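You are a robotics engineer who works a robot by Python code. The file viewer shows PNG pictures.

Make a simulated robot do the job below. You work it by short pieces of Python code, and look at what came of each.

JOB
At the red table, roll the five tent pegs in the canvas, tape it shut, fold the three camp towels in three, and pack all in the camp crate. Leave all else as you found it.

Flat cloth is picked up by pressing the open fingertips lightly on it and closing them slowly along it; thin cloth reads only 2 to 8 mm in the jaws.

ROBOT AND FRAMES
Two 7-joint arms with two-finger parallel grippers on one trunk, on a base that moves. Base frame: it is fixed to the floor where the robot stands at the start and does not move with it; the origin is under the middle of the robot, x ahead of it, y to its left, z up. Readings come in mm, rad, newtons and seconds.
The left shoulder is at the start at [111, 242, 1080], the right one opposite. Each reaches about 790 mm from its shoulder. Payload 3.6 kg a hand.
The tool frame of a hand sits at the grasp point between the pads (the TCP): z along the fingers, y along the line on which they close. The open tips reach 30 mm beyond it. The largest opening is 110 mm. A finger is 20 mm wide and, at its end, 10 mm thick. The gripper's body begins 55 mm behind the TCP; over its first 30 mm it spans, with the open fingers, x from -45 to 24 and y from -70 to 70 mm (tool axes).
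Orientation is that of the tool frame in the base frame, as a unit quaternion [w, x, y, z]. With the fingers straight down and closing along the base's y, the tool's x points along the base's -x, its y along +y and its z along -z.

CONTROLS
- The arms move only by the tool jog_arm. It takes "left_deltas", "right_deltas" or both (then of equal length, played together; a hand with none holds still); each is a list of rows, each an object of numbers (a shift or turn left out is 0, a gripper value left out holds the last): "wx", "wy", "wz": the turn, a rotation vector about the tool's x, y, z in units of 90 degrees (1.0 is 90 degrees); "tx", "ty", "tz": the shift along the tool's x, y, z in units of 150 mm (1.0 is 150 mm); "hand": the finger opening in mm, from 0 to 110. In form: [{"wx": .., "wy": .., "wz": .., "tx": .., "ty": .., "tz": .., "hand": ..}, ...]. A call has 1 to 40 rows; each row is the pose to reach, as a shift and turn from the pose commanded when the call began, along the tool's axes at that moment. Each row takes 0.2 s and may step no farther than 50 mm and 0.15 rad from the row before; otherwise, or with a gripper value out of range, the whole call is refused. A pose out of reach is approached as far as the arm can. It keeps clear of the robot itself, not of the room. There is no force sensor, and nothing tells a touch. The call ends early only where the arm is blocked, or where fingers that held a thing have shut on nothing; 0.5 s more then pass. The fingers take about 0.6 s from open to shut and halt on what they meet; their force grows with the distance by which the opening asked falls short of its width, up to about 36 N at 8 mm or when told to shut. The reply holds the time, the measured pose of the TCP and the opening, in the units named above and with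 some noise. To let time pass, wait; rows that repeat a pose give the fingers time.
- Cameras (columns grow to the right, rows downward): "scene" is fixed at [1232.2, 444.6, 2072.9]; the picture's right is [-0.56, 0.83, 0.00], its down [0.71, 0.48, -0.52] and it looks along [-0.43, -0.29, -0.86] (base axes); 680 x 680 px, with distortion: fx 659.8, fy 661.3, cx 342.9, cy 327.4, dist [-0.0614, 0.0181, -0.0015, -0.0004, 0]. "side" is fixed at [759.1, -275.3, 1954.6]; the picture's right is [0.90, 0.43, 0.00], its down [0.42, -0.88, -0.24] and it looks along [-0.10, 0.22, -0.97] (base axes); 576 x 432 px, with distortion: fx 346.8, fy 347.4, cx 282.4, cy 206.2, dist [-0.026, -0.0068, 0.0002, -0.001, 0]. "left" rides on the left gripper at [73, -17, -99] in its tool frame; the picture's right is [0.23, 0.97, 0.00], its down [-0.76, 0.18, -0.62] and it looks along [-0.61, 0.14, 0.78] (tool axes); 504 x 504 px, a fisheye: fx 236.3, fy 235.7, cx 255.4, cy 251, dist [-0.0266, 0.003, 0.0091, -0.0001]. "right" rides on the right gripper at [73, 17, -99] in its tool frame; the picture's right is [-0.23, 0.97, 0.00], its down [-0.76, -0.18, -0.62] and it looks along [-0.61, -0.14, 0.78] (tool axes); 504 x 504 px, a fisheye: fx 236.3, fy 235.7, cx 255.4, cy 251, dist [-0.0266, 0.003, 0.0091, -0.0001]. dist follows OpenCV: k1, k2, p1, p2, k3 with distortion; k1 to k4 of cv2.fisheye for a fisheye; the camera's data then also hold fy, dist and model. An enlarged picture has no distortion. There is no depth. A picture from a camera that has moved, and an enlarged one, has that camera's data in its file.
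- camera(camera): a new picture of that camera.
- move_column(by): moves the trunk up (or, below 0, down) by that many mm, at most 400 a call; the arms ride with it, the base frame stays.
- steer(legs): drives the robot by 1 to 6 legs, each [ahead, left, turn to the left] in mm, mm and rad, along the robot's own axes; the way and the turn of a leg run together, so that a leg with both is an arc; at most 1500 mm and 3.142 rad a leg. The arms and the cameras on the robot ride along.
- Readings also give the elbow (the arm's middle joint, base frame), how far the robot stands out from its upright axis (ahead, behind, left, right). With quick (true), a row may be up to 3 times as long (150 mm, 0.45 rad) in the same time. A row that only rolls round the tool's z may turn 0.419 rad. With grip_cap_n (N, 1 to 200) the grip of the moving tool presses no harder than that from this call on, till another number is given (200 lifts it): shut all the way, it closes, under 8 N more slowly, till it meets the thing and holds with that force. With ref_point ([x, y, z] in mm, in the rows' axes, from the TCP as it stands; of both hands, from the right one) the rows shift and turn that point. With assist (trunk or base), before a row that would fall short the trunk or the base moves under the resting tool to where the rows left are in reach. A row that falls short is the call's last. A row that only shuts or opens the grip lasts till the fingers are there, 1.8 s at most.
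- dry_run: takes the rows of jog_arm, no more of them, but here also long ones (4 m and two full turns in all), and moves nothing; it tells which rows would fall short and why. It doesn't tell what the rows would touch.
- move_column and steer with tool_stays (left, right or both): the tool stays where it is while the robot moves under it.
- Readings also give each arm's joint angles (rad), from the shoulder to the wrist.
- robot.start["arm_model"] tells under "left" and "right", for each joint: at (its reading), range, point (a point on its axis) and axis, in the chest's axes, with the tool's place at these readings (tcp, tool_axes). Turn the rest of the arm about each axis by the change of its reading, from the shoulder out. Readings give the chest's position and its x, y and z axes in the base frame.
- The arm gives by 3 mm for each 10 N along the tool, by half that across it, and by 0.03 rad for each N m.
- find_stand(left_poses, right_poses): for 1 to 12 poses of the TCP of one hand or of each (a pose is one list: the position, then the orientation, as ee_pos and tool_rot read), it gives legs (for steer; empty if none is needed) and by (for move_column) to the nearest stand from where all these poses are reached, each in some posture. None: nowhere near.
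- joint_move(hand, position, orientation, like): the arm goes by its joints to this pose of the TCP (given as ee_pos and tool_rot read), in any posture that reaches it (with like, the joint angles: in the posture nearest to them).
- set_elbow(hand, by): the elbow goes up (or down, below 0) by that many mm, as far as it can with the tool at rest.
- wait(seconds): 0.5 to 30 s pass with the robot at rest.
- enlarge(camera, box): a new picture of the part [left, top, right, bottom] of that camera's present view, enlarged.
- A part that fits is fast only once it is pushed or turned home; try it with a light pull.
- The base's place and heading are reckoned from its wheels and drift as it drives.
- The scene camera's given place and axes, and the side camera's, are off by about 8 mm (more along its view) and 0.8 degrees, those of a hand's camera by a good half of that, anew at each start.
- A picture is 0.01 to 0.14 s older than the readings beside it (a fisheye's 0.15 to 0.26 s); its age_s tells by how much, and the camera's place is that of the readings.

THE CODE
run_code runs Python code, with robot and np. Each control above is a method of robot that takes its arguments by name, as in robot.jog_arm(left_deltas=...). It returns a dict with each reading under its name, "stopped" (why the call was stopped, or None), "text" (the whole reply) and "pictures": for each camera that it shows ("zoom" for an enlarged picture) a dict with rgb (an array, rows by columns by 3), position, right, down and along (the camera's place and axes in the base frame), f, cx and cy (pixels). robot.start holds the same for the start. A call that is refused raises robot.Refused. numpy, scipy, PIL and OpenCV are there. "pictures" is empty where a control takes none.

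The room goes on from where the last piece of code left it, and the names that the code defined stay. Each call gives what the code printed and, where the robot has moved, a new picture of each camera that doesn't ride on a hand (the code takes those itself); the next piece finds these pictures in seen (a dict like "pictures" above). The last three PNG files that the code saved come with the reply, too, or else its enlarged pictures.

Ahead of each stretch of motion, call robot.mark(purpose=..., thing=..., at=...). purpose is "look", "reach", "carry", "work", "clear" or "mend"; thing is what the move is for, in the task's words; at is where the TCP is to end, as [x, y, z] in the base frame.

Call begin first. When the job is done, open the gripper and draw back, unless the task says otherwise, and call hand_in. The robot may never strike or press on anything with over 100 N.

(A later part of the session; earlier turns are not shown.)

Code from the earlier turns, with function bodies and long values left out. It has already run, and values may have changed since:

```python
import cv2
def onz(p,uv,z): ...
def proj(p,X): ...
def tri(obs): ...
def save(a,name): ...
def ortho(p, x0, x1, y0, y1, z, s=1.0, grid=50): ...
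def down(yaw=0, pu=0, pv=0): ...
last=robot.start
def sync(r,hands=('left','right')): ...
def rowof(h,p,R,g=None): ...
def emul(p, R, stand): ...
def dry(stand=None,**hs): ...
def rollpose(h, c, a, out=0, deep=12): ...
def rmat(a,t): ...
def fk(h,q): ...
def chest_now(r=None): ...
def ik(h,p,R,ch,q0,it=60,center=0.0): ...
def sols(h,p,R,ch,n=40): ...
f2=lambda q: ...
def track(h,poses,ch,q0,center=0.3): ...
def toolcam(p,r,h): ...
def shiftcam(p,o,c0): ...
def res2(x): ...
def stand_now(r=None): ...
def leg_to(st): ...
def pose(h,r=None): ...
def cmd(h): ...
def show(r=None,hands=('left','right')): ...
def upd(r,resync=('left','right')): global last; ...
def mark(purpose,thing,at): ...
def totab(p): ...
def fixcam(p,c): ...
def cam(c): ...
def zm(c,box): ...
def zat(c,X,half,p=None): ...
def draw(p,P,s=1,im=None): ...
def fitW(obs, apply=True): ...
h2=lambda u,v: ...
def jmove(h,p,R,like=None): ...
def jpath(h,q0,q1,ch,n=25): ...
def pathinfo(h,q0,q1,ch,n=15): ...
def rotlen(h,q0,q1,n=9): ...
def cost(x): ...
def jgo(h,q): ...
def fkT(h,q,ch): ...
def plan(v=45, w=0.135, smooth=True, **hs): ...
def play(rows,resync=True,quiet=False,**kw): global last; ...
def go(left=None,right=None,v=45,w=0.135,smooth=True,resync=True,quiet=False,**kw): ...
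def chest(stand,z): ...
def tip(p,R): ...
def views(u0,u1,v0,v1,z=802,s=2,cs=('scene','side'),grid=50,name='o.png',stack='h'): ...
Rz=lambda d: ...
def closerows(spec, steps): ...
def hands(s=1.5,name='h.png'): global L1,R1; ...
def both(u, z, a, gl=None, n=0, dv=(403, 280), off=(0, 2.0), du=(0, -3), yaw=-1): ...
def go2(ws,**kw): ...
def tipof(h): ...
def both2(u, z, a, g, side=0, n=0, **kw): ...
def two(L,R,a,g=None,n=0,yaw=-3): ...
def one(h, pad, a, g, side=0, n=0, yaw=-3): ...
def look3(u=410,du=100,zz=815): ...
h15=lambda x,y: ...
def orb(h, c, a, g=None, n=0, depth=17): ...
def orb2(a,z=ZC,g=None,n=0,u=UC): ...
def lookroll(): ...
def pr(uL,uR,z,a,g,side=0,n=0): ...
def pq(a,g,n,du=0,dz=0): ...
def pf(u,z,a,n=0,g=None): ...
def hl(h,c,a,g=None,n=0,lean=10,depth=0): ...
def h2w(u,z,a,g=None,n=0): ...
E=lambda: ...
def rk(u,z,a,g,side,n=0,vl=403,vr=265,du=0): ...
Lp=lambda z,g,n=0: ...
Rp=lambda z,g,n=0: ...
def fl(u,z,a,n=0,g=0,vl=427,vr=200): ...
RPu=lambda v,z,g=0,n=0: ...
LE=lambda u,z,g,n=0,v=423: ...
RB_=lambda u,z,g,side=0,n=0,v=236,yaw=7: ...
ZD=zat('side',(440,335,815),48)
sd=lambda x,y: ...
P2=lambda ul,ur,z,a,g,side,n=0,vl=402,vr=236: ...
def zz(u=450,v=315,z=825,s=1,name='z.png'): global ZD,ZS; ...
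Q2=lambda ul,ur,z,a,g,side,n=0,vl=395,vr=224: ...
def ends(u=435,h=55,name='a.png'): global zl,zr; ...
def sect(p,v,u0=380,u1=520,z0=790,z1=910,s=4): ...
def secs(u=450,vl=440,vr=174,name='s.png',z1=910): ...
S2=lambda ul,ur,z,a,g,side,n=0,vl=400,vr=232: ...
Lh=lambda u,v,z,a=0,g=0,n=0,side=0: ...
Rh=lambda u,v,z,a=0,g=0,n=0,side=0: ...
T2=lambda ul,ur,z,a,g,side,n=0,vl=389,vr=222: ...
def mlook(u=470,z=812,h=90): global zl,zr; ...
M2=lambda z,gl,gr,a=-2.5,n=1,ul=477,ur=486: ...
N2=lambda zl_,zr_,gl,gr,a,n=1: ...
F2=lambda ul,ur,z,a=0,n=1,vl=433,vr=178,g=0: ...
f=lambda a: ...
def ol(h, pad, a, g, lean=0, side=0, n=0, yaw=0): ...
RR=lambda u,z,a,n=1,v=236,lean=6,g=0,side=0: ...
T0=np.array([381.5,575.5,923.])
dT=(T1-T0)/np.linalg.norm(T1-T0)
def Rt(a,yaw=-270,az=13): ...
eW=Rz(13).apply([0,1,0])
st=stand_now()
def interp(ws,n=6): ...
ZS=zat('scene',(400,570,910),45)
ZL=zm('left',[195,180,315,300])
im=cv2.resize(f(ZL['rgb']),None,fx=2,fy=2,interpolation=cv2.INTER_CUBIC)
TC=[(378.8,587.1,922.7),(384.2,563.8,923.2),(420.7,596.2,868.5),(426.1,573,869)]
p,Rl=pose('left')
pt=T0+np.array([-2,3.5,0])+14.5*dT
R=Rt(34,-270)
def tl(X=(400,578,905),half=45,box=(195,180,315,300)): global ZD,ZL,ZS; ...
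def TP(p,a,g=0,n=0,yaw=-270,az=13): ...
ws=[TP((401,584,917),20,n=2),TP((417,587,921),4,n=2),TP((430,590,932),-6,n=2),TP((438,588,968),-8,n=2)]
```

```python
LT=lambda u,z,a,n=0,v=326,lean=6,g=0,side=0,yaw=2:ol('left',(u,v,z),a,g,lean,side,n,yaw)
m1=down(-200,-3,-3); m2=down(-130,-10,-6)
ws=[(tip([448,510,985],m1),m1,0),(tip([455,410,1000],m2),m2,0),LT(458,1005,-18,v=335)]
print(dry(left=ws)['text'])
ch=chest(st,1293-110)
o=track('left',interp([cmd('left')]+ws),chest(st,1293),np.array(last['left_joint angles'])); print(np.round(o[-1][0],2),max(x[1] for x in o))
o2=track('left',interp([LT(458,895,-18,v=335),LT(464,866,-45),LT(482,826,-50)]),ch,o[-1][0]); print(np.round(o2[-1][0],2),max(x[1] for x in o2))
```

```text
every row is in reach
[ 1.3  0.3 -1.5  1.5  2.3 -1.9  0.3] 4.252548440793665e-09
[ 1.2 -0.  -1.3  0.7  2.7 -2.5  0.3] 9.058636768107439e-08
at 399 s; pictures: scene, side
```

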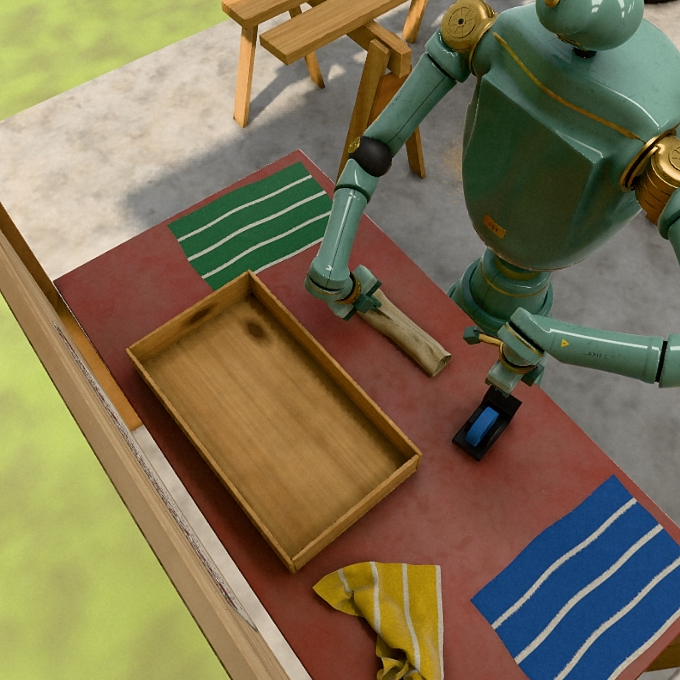

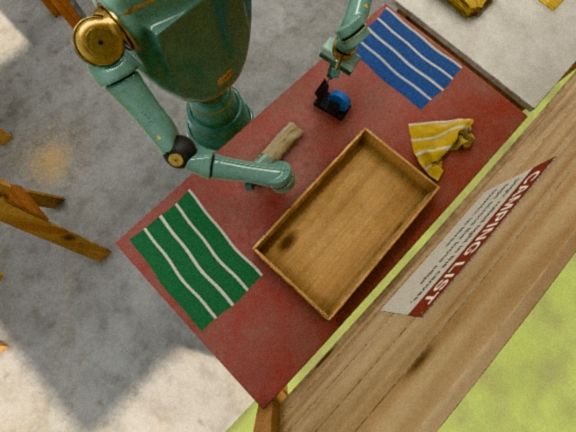

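```python
ws=[(tip([448,510,985],m1),m1,0),(tip([455,410,998],m2),m2,0),LT(462,1003,-30,v=330)]
mark('carry','tape',LT(480,830,-45)[0])
go(left=ws,resync=False,w=0.145)
r=robot.move_column(by=-110,tool_stays='right'); upd(r); show(); print(r['stopped'])
tl((450,320,840),55,(165,110,345,290))
```

```text
left t=404.4 [ 477.2  333.  1028.9] err [ 0.4 -0.6  0.1] z [-0.5, -0.13, -0.86] x [-0.09, 0.99, -0.09] w 1.7 q [1.69, 0.18, -1.98, 1.38, 2.72, -1.58, -0.05]
left t=406.6 [477.4 333.1 919.8] err [0. 0. 0.] z [-0.5, -0.12, -0.86] x [-0.08, 0.99, -0.09] w 1.7 q [1.56, 0.28, -1.67, 1.53, 2.51, -1.78, 0.25]
right t=406.6 [478.4 233.1 854.6] err [0. 0. 0.] z [-0.54, 0.1, -0.84] x [-0.06, -0.99, -0.09] w 2.0 q [1.05, 0.36, -1.12, 1.5, 2.41, -2.41, 0.45]
None
at 407 s; pictures: scene, side, a.png
```

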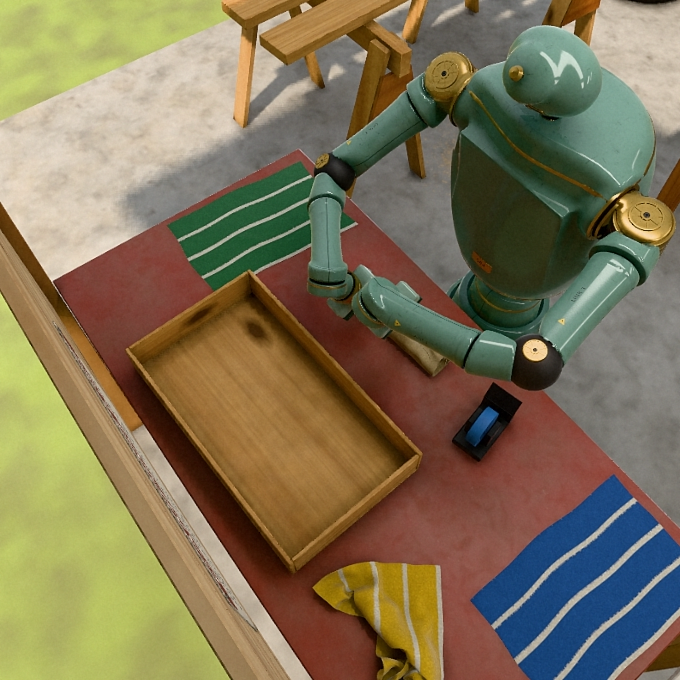

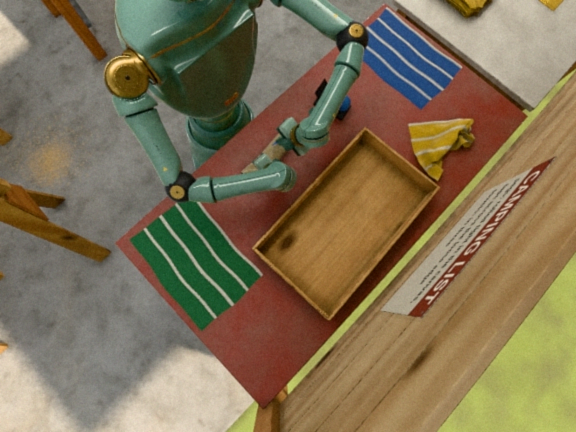

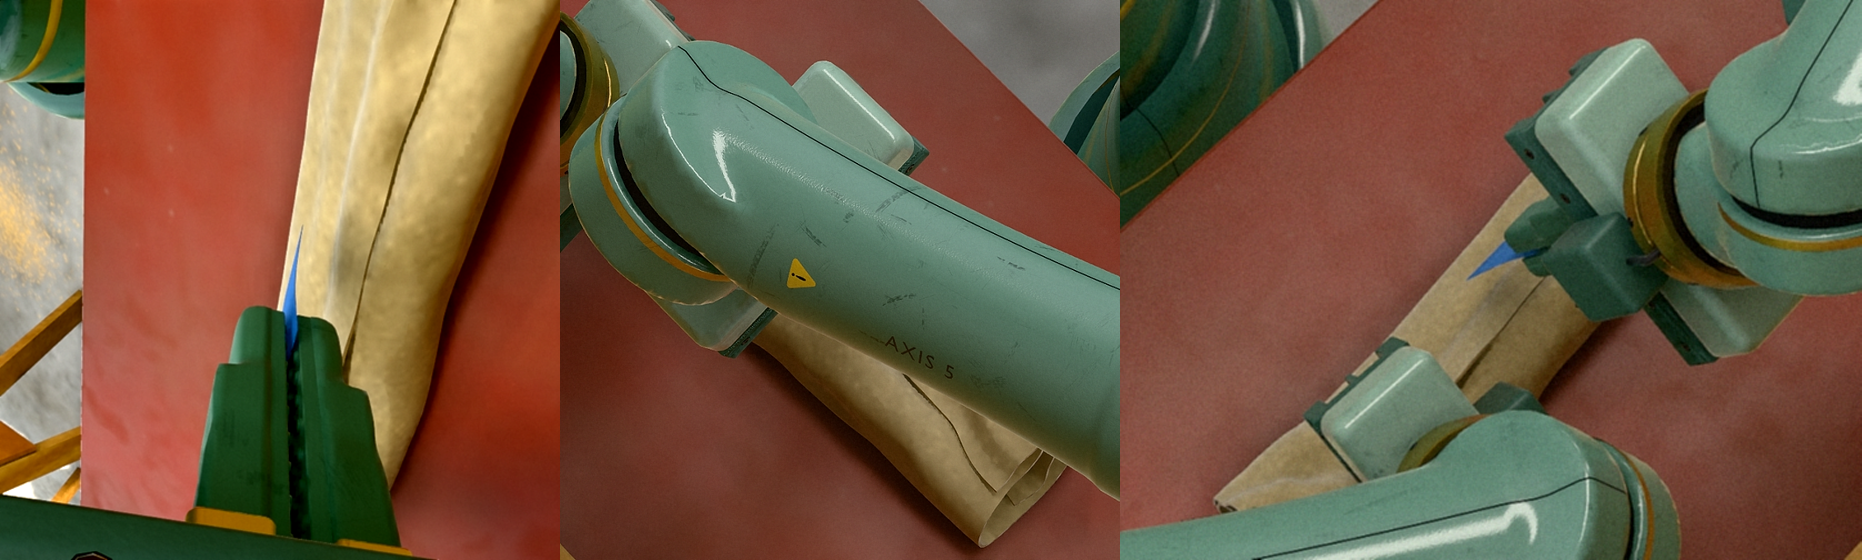

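```python
p,Rl=pose('left')
def draw(pic,pts,s=1,col=(255,255,0)):
    im=cv2.resize(f(pic['rgb']),None,fx=s,fy=s,interpolation=cv2.INTER_CUBIC)
    for q in proj(pic,pts)*s: cv2.circle(im,(int(q[0]),int(q[1])),2,col,-1)
    return im
pts=[p+Rl.apply([x,0,30+l]) for x in(-12,12) for l in (0,20,40,55)]
ZD=zat('side',(450,320,850),25)
a=draw(ZL,pts,1.6); b=draw(ZD,pts,a.shape[0]/ZD['rgb'].shape[0]); save(np.hstack([a,b[:a.shape[0]]]),'a.png')
L1=cam('left'); SS=zat('scene',(450,380,825),60)
ims=[np.hstack([ortho(q,400,500,280,450,z,3,20) for q in (L1,SS,zat('side',(450,340,825),50))]) for z in (820,830)]
save(np.vstack(ims),'o.png')
```

```text
at 407 s; pictures: a.png, o.png
```

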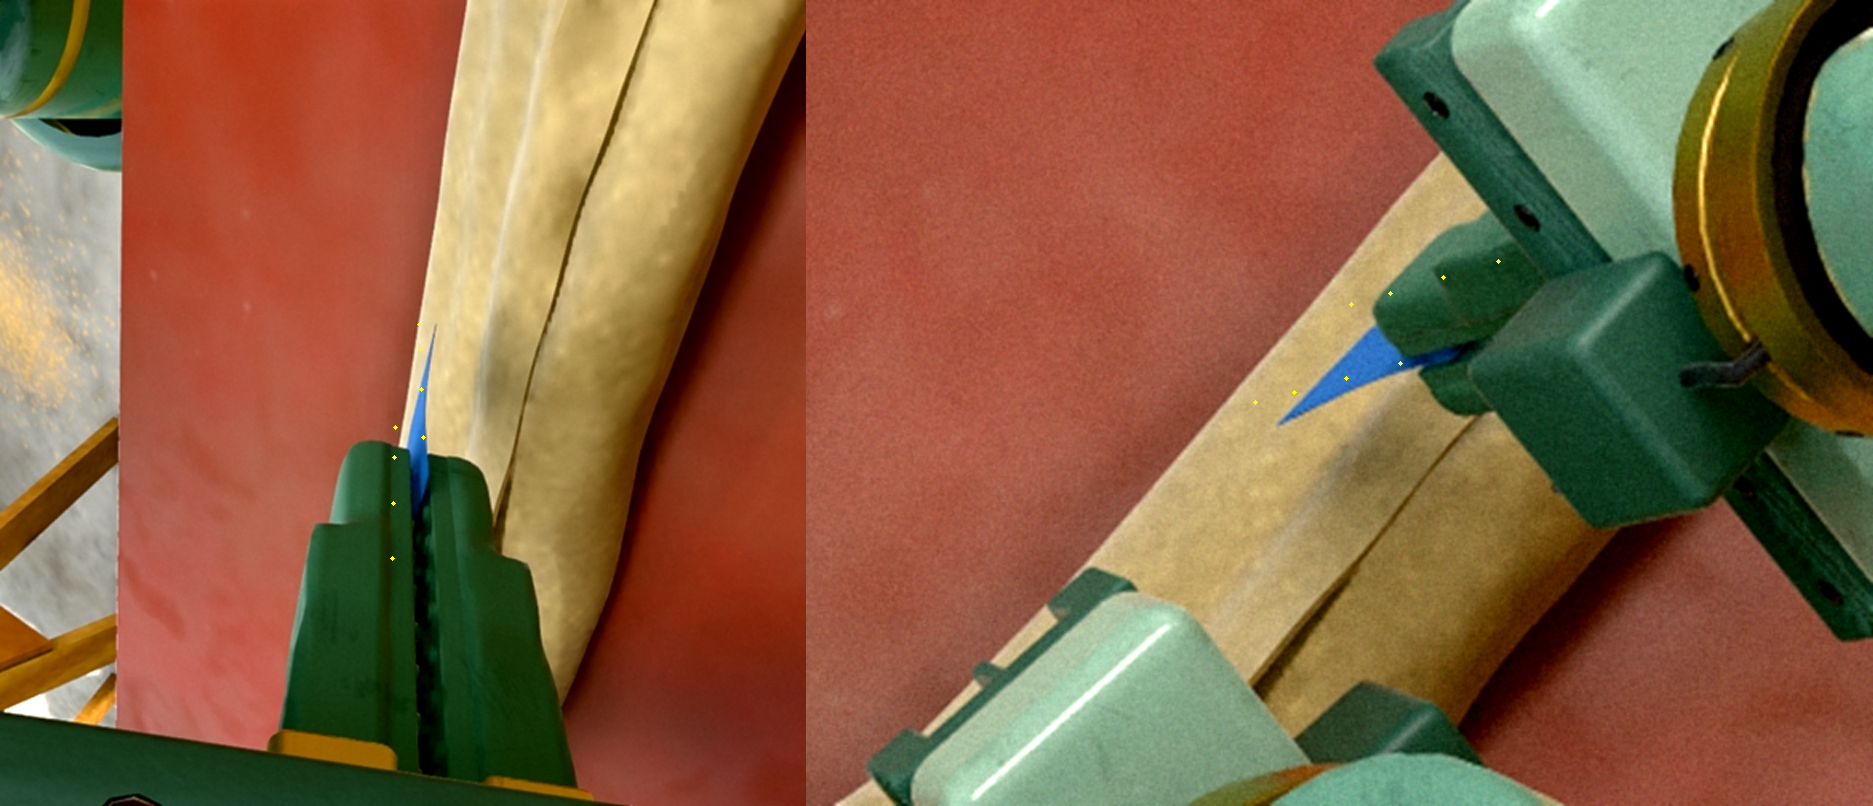

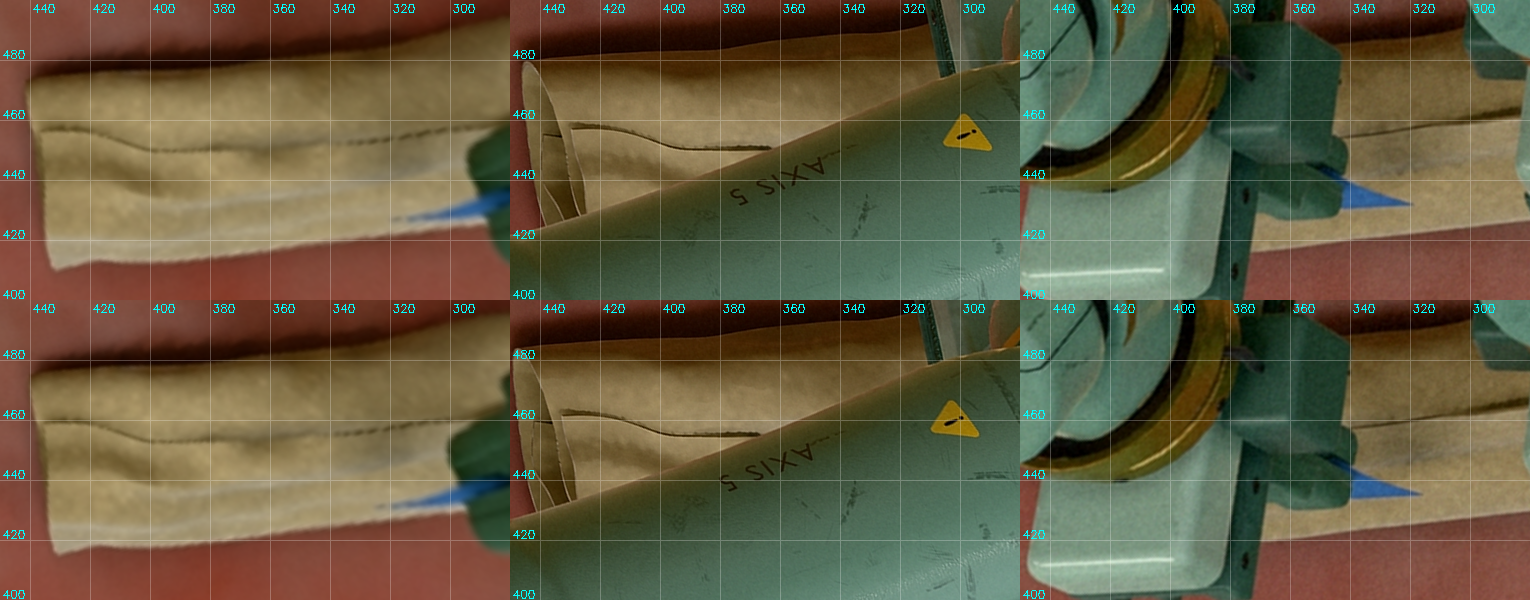

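```python
mark('work','tape',LT(474,850,-46)[0])
go(left=[LT(467,872,-42,2),LT(467,858,-46,2),LT(473,849,-46,2)],resync=False)
def tl2(half=28):
    global ZL,ZD
    ZL=zm('left',[165,110,345,290]); ZD=zat('side',(455,320,830),half)
    rs=lambda a:cv2.resize(a,None,fx=720/a.shape[0],fy=720/a.shape[0],interpolation=cv2.INTER_CUBIC)
    save(np.hstack([rs(f(ZL['rgb'])),rs(f(ZD['rgb']))]),'a.png')
tl2(); print(E())
```

```text
left t=408.3 [494.5 329.8 869.4] err [ 0.2 -0.1 -0.3] z [-0.7, -0.12, -0.7] x [-0.11, 0.99, -0.07] w 1.7 q [1.4, 0.12, -1.64, 1.07, 2.76, -2.06, 0.13]
[-0.3, -0.3]
at 408 s; pictures: scene, side, a.png
```

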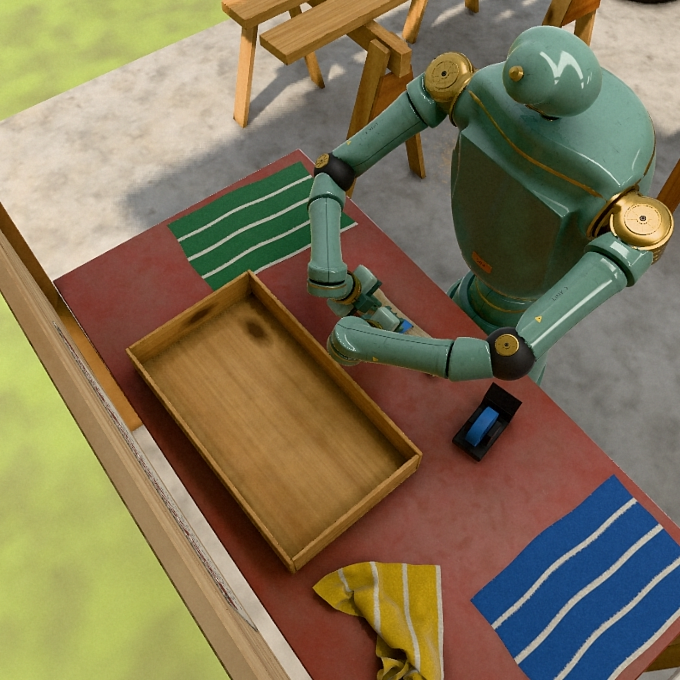

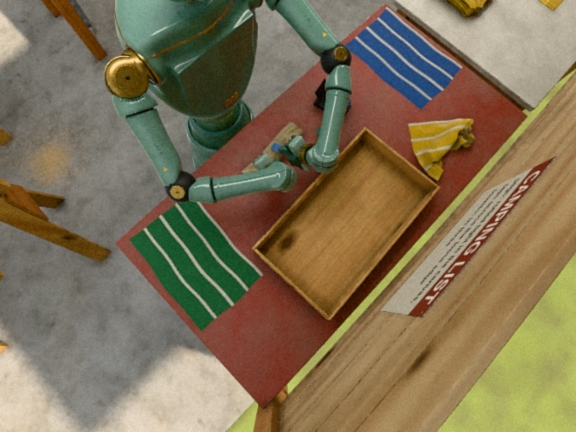

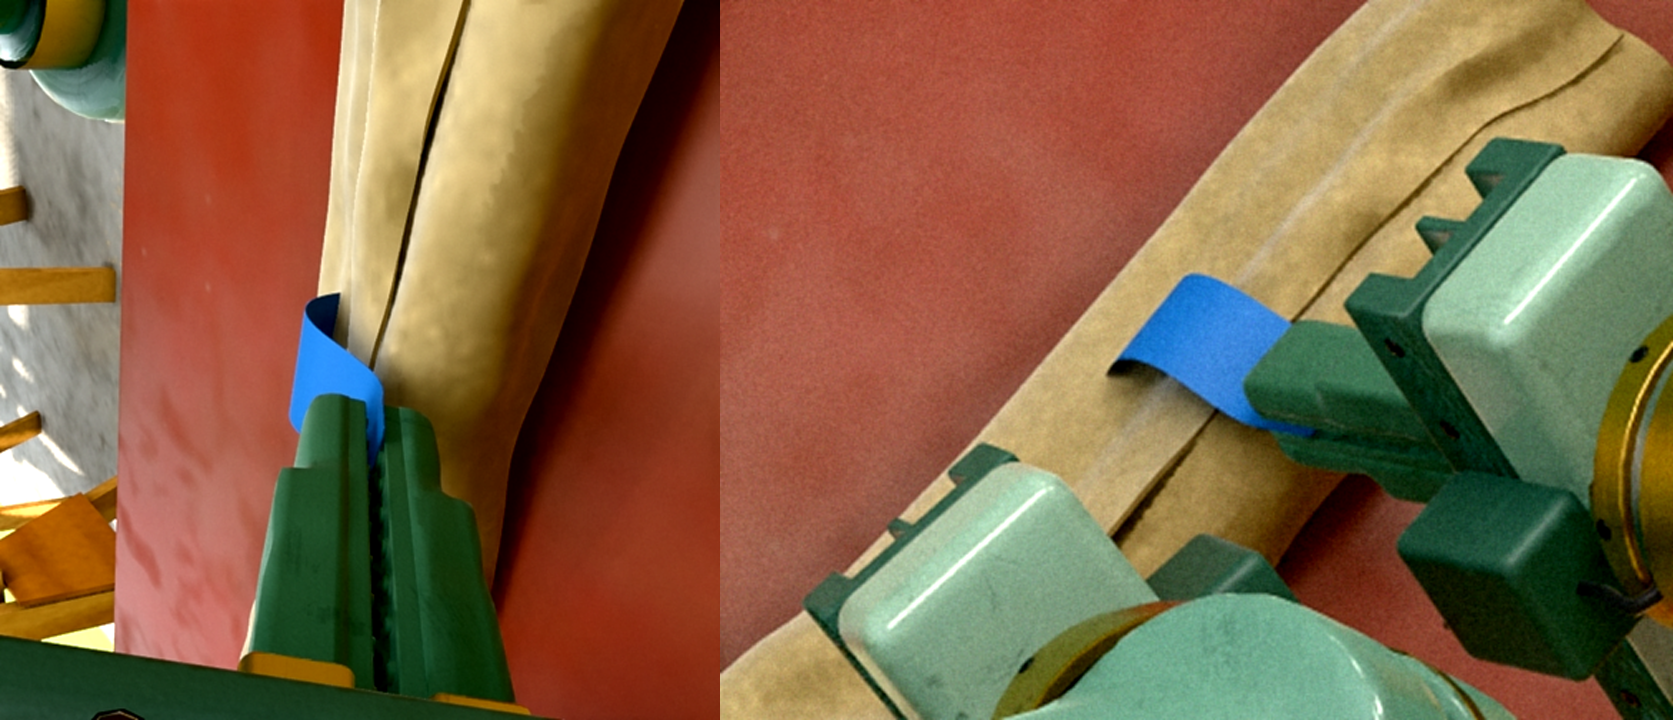

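```python
kL=ZL['rgb'].shape[0]/720; kD=ZD['rgb'].shape[0]/720
for z in (822,826,830,834):
    print(z,'end +v',onz(ZL,(340*kL,294*kL),z),'seam',onz(ZL,(380*kL,345*kL),z),'| side end -v',onz(ZD,(387*kD,376*kD),z),'seam',onz(ZD,(490*kD,412*kD),z))
a=zm('left',[225,170,285,230]); b=zat('scene',(445,320,830),16); save(np.hstack([cv2.resize(f(a['rgb']),(680,680),interpolation=cv2.INTER_CUBIC),b['rgb']]),'a.png')
```

```text
822 end +v [434.4 332.5 822. ] seam [449.5 328.5 822. ] | side end -v [437.5 307.1 822. ] seam [458.2 316.5 822. ]
826 end +v [438.  335.1 826. ] seam [452.6 331.2 826. ] | side end -v [438.8 305.9 826. ] seam [459.5 315.3 826. ]
830 end +v [441.6 337.7 830. ] seam [455.7 333.8 830. ] | side end -v [440.1 304.8 830. ] seam [460.7 314.2 830. ]
834 end +v [445.2 340.2 834. ] seam [458.8 336.5 834. ] | side end -v [441.4 303.7 834. ] seam [461.9 313.  834. ]
at 408 s; pictures: a.png
```

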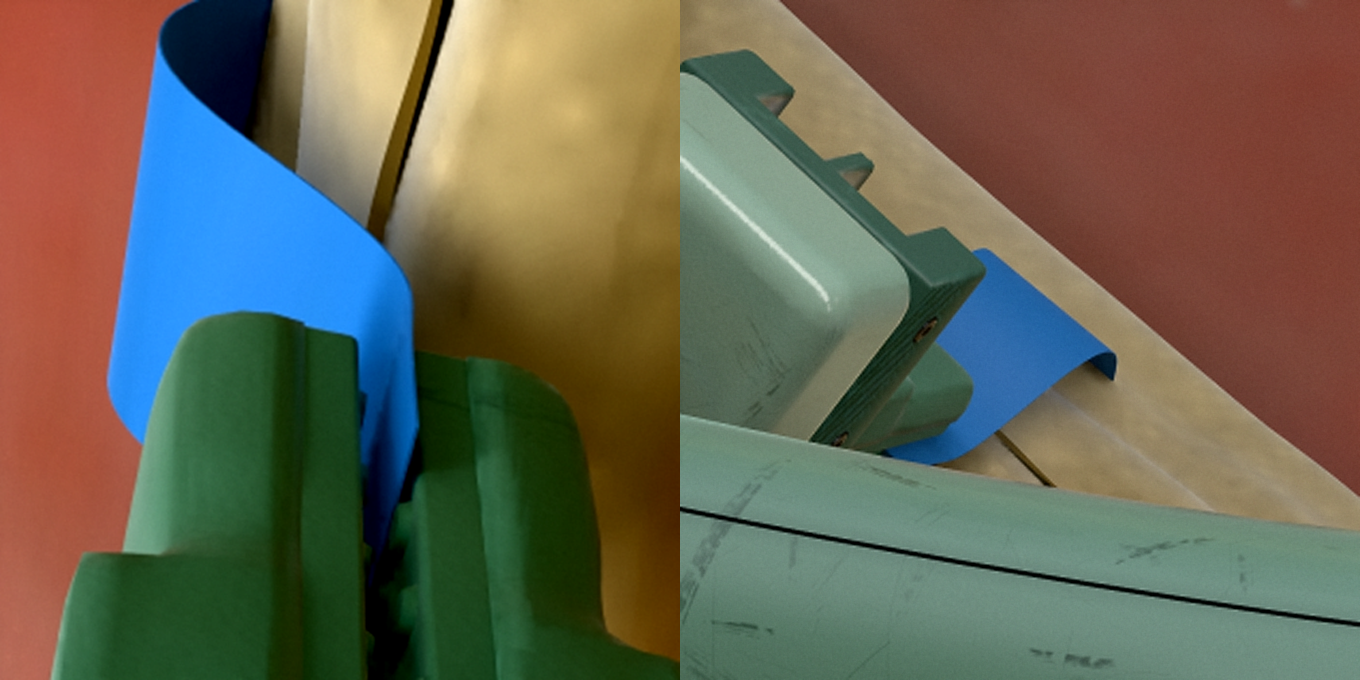

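```python
print(tri([(b,(434,380)),(ZL,(340*kL,294*kL))]))
for z in (818,822,826,830,834): print(z,onz(b,(434,380),z),onz(b,(330,443),z),onz(b,(395,408),z))
```

```text
(array([432.9, 329.7, 819.7]), [1.5, 1.5])
818 [432.7 327.7 818. ] [452.  326.6 818. ] [440.5 327.9 818. ]
822 [434.6 329.3 822. ] [453.8 328.2 822. ] [442.3 329.5 822. ]
826 [436.5 330.9 826. ] [455.7 329.8 826. ] [444.2 331.1 826. ]
830 [438.3 332.5 830. ] [457.5 331.4 830. ] [446.  332.7 830. ]
834 [440.2 334.1 834. ] [459.3 333.  834. ] [447.8 334.2 834. ]
at 408 s; pictures: none, as the robot has not moved
```

```python
mark('work','tape',LT(487,834,-46)[0])
go(left=[LT(482,845,-46,2),LT(487,835,-46,2)],resync=False)
def tl3():
    global ZL,ZD,ZS
    ZL=zm('left',[185,130,325,270]); ZD=zat('side',(455,320,830),22); ZS=zat('scene',(455,320,830),24)
    rs=lambda a:cv2.resize(a,None,fx=600/a.shape[0],fy=600/a.shape[0],interpolation=cv2.INTER_CUBIC)
    save(np.hstack([rs(f(ZL['rgb'])),rs(f(ZD['rgb'])),rs(f(ZS['rgb']))]),'a.png')
tl3(); print(E())
```

```text
left t=409.8 [508.5 330.1 855.3] err [ 0.1  0.2 -0.4] z [-0.71, -0.12, -0.69] x [-0.1, 0.99, -0.07] w 1.7 q [1.35, 0.07, -1.59, 0.92, 2.74, -2.15, 0.12]
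[-0.4, -0.3]
at 410 s; pictures: scene, side, a.png
```

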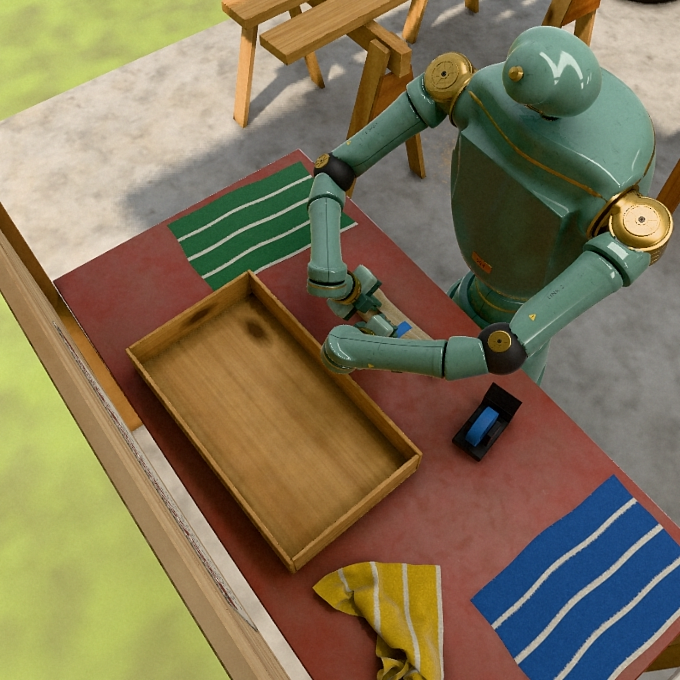

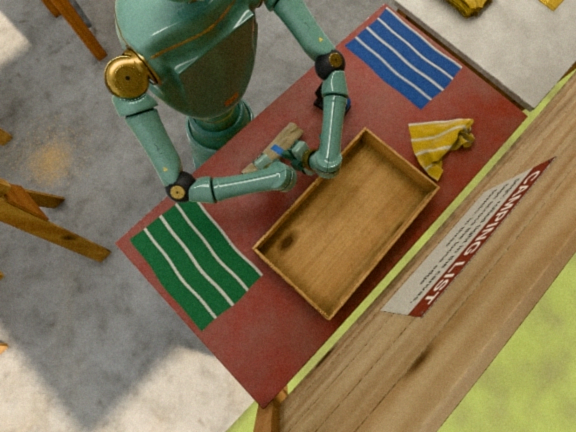

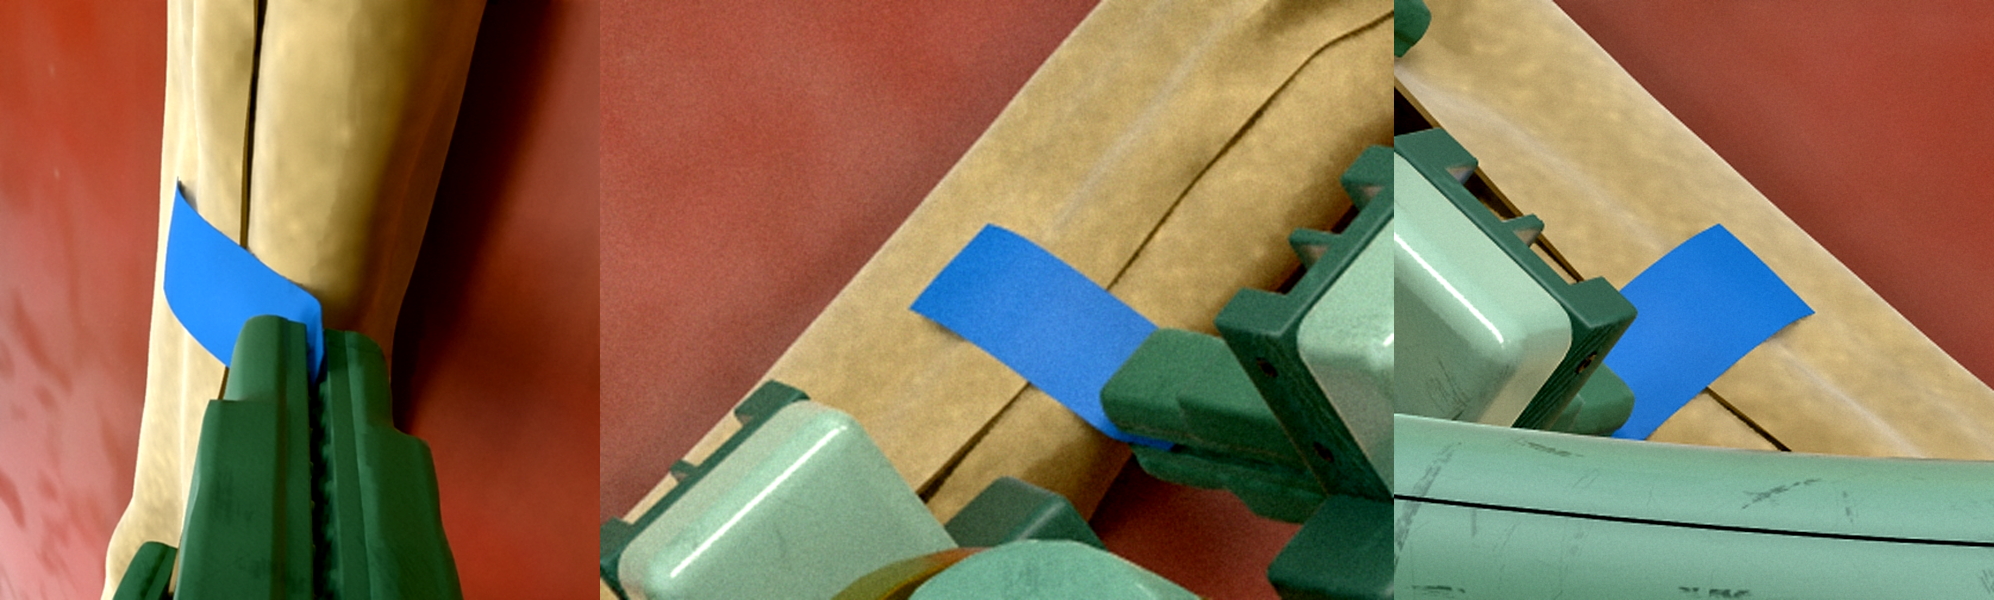

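```python
mark('work','tape',LT(489,821,-46)[0])
go(left=[LT(489.5,828,-46,2),LT(489,821,-46,2)],resync=False)
tl3(); print(E())
```

```text
left t=411.1 [510.4 330.4 841.3] err [ 0.1  0.5 -0.4] z [-0.71, -0.13, -0.69] x [-0.11, 0.99, -0.07] w 1.7 q [1.33, 0.04, -1.58, 0.86, 2.72, -2.15, 0.08]
[-0.4, -0.3]
at 411 s; pictures: scene, side, a.png
```

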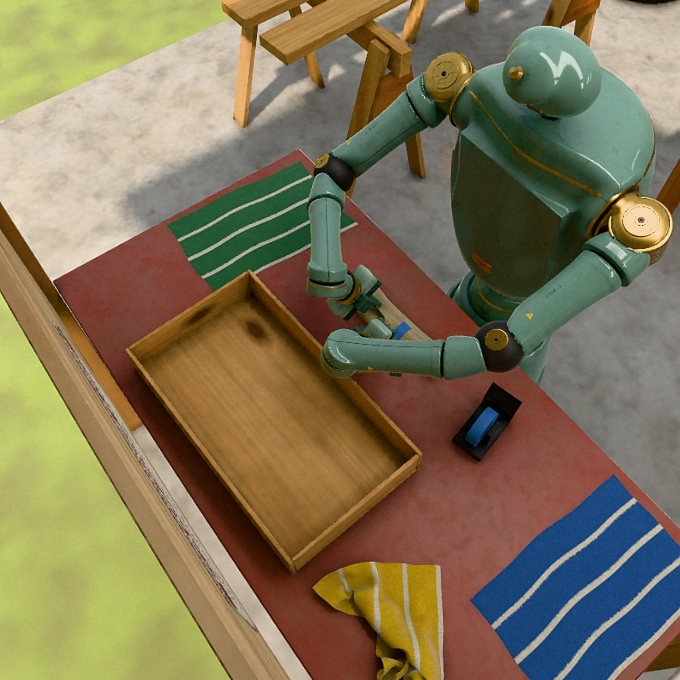

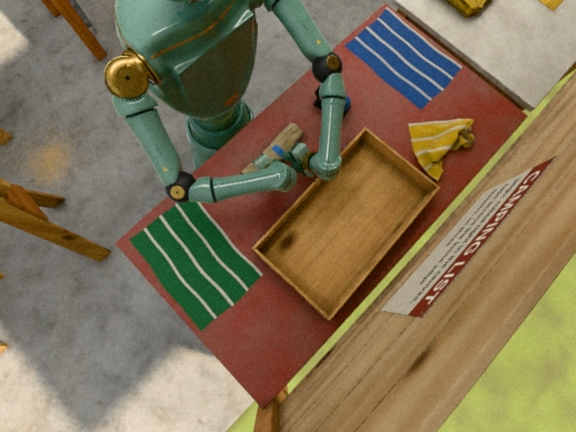

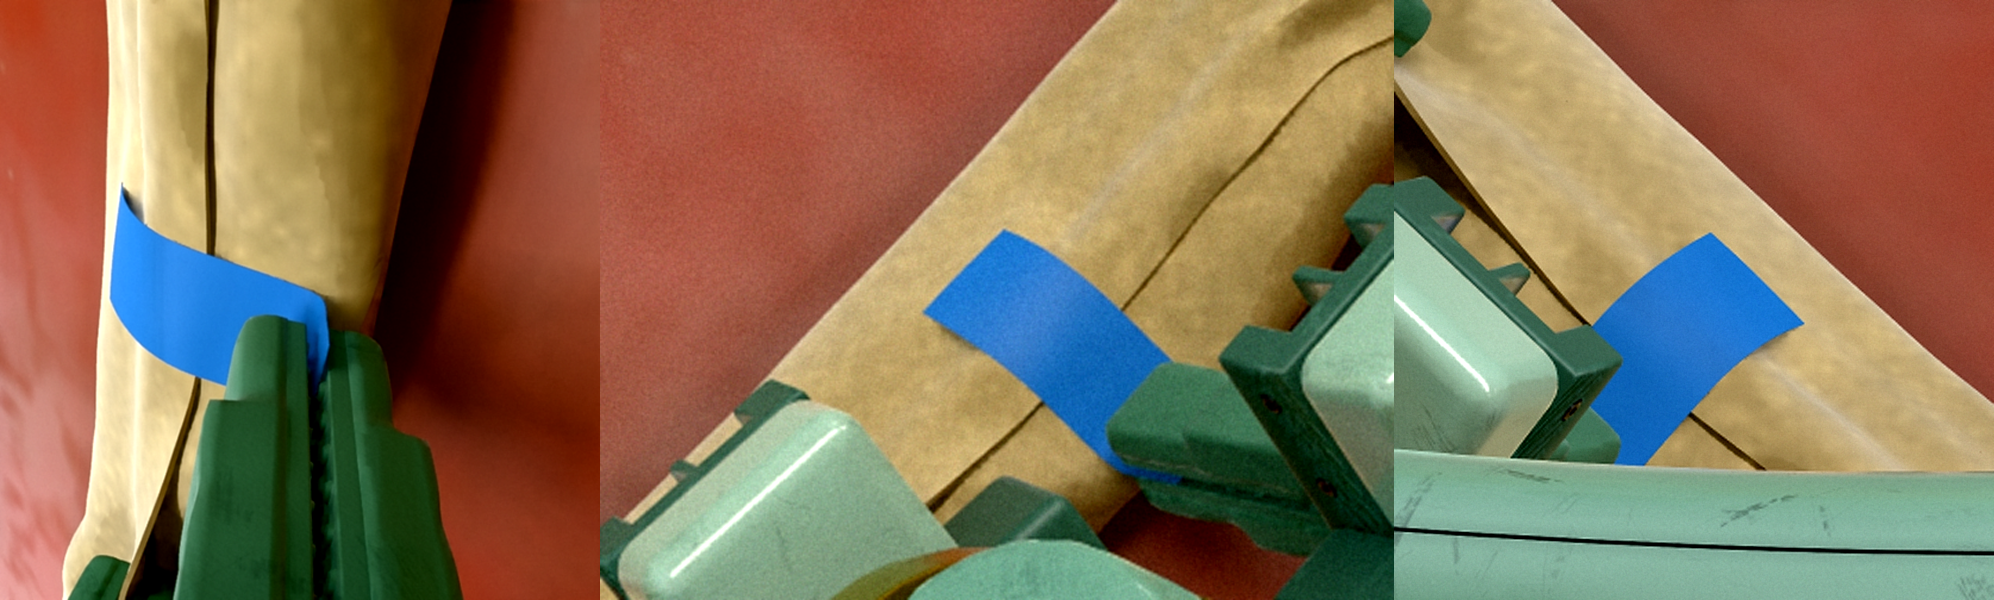

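```python
mark('clear','tape',LT(492,823,-46)[0])
go(left=[LT(491,822,-46,2,g=16)],resync=False)
tl3(); print(E())
```

```text
left t=412.9 [512.5 330.  842.6] err [ 0.2  0.1 -0.1] z [-0.71, -0.12, -0.69] x [-0.1, 0.99, -0.07] w 16.5 q [1.31, 0.04, -1.54, 0.84, 2.7, -2.2, 0.1]
[-0.1, -0.3]
at 413 s; pictures: scene, side, a.png
```

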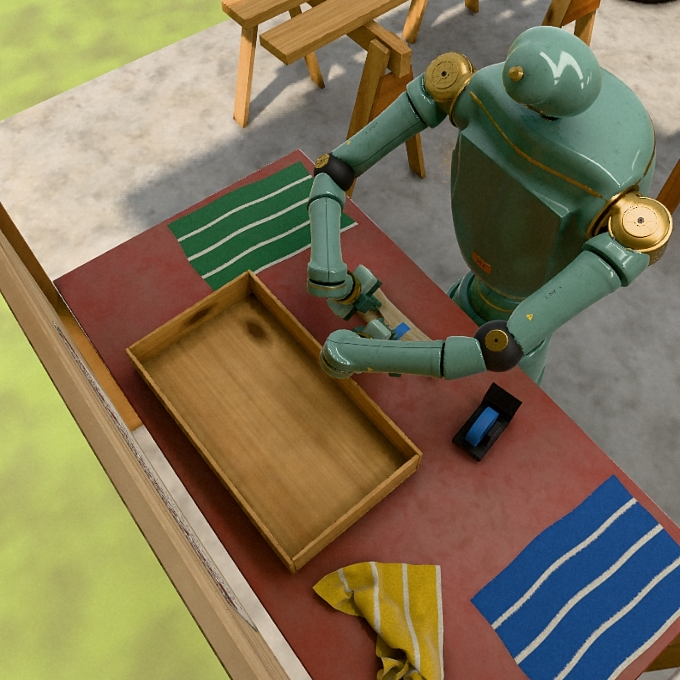

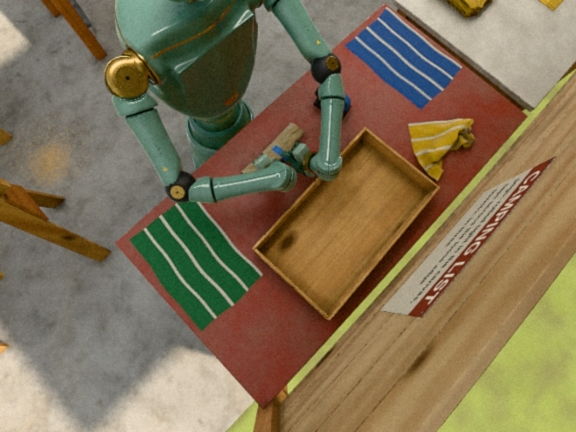

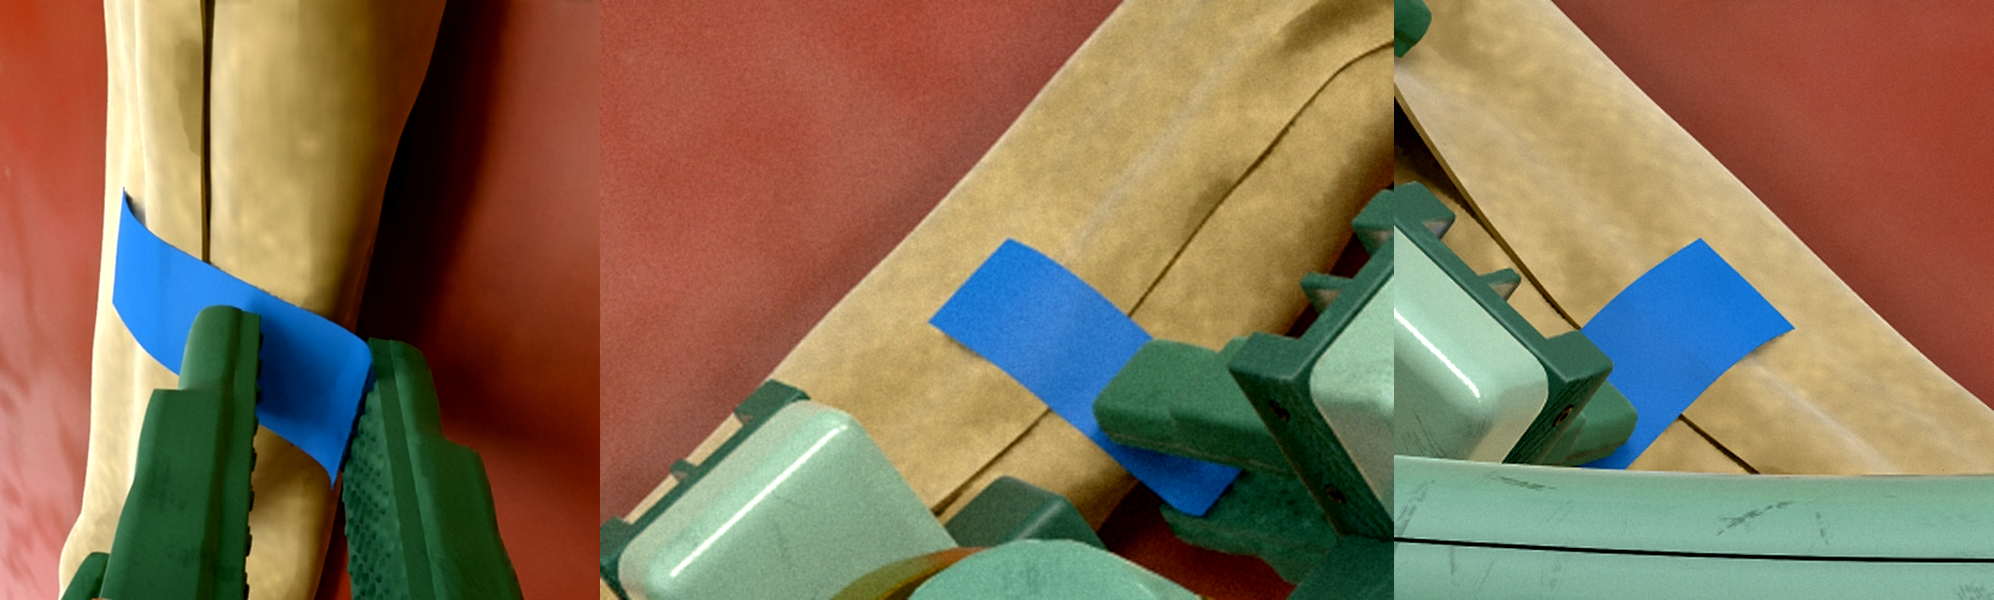

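```python
mark('work','tape',LT(481,818,-14,g=40,side=-1)[0])
go(left=[LT(484,827,-28,2,g=18,side=-1,v=323),LT(481,822,-14,2,g=22,side=-1,v=322),LT(481,818,-12,2,g=30,side=-1,v=322),LT(481,817.5,-12,2,g=42,side=-1,v=322)],resync=False)
tl3(); print(E())
```

```text
left t=415.2 [507.7 326.  844.8] err [ 0.  -0.   2.5] z [-0.2, -0.11, -0.97] x [-0.06, 0.99, -0.11] w 41.6 q [1.32, 0.27, -1.53, 1.55, 1.95, -1.74, 0.28]
[2.5, -0.4]
at 416 s; pictures: scene, side, a.png
```

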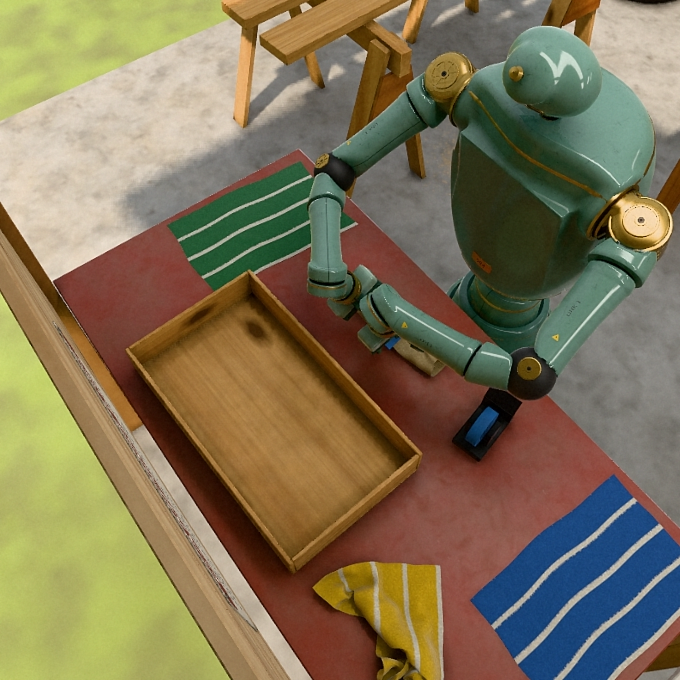

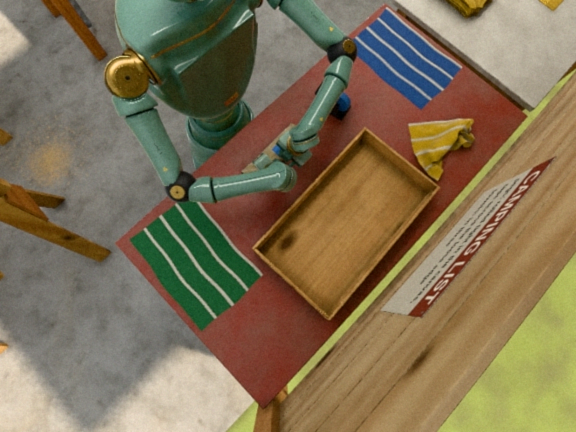

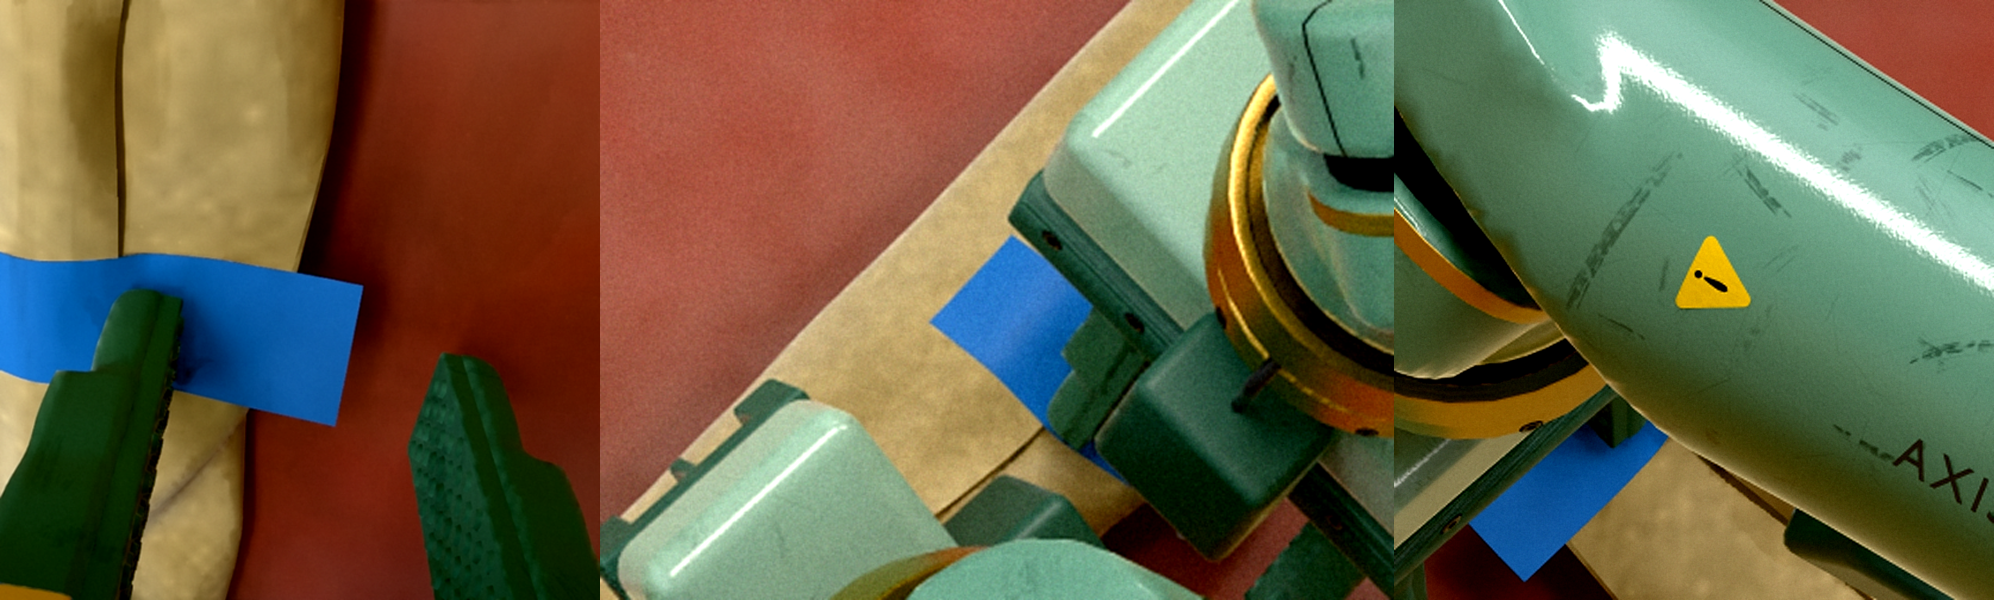

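```python
mark('work','tape',LT(459,821,-8,g=24,side=-1)[0])
k=dict(side=-1,v=320,lean=3,yaw=4)
go(left=[LT(479,834,-10,2,g=34,**k),LT(460,836,-8,2,g=24,**k),LT(459,826,-8,1,g=24,**k),LT(459,821,-8,2,g=24,**k)],resync=False,smooth=False)
tl3(); print(E())
```

```text
left t=417.7 [475.3 322.9 851.4] err [0.4 0.2 2.4] z [-0.13, -0.06, -0.99] x [-0.07, 1.0, -0.05] w 23.4 q [1.35, 0.27, -1.58, 1.72, 1.88, -1.77, 0.5]
[2.4, -0.5]
at 418 s; pictures: scene, side, a.png
```

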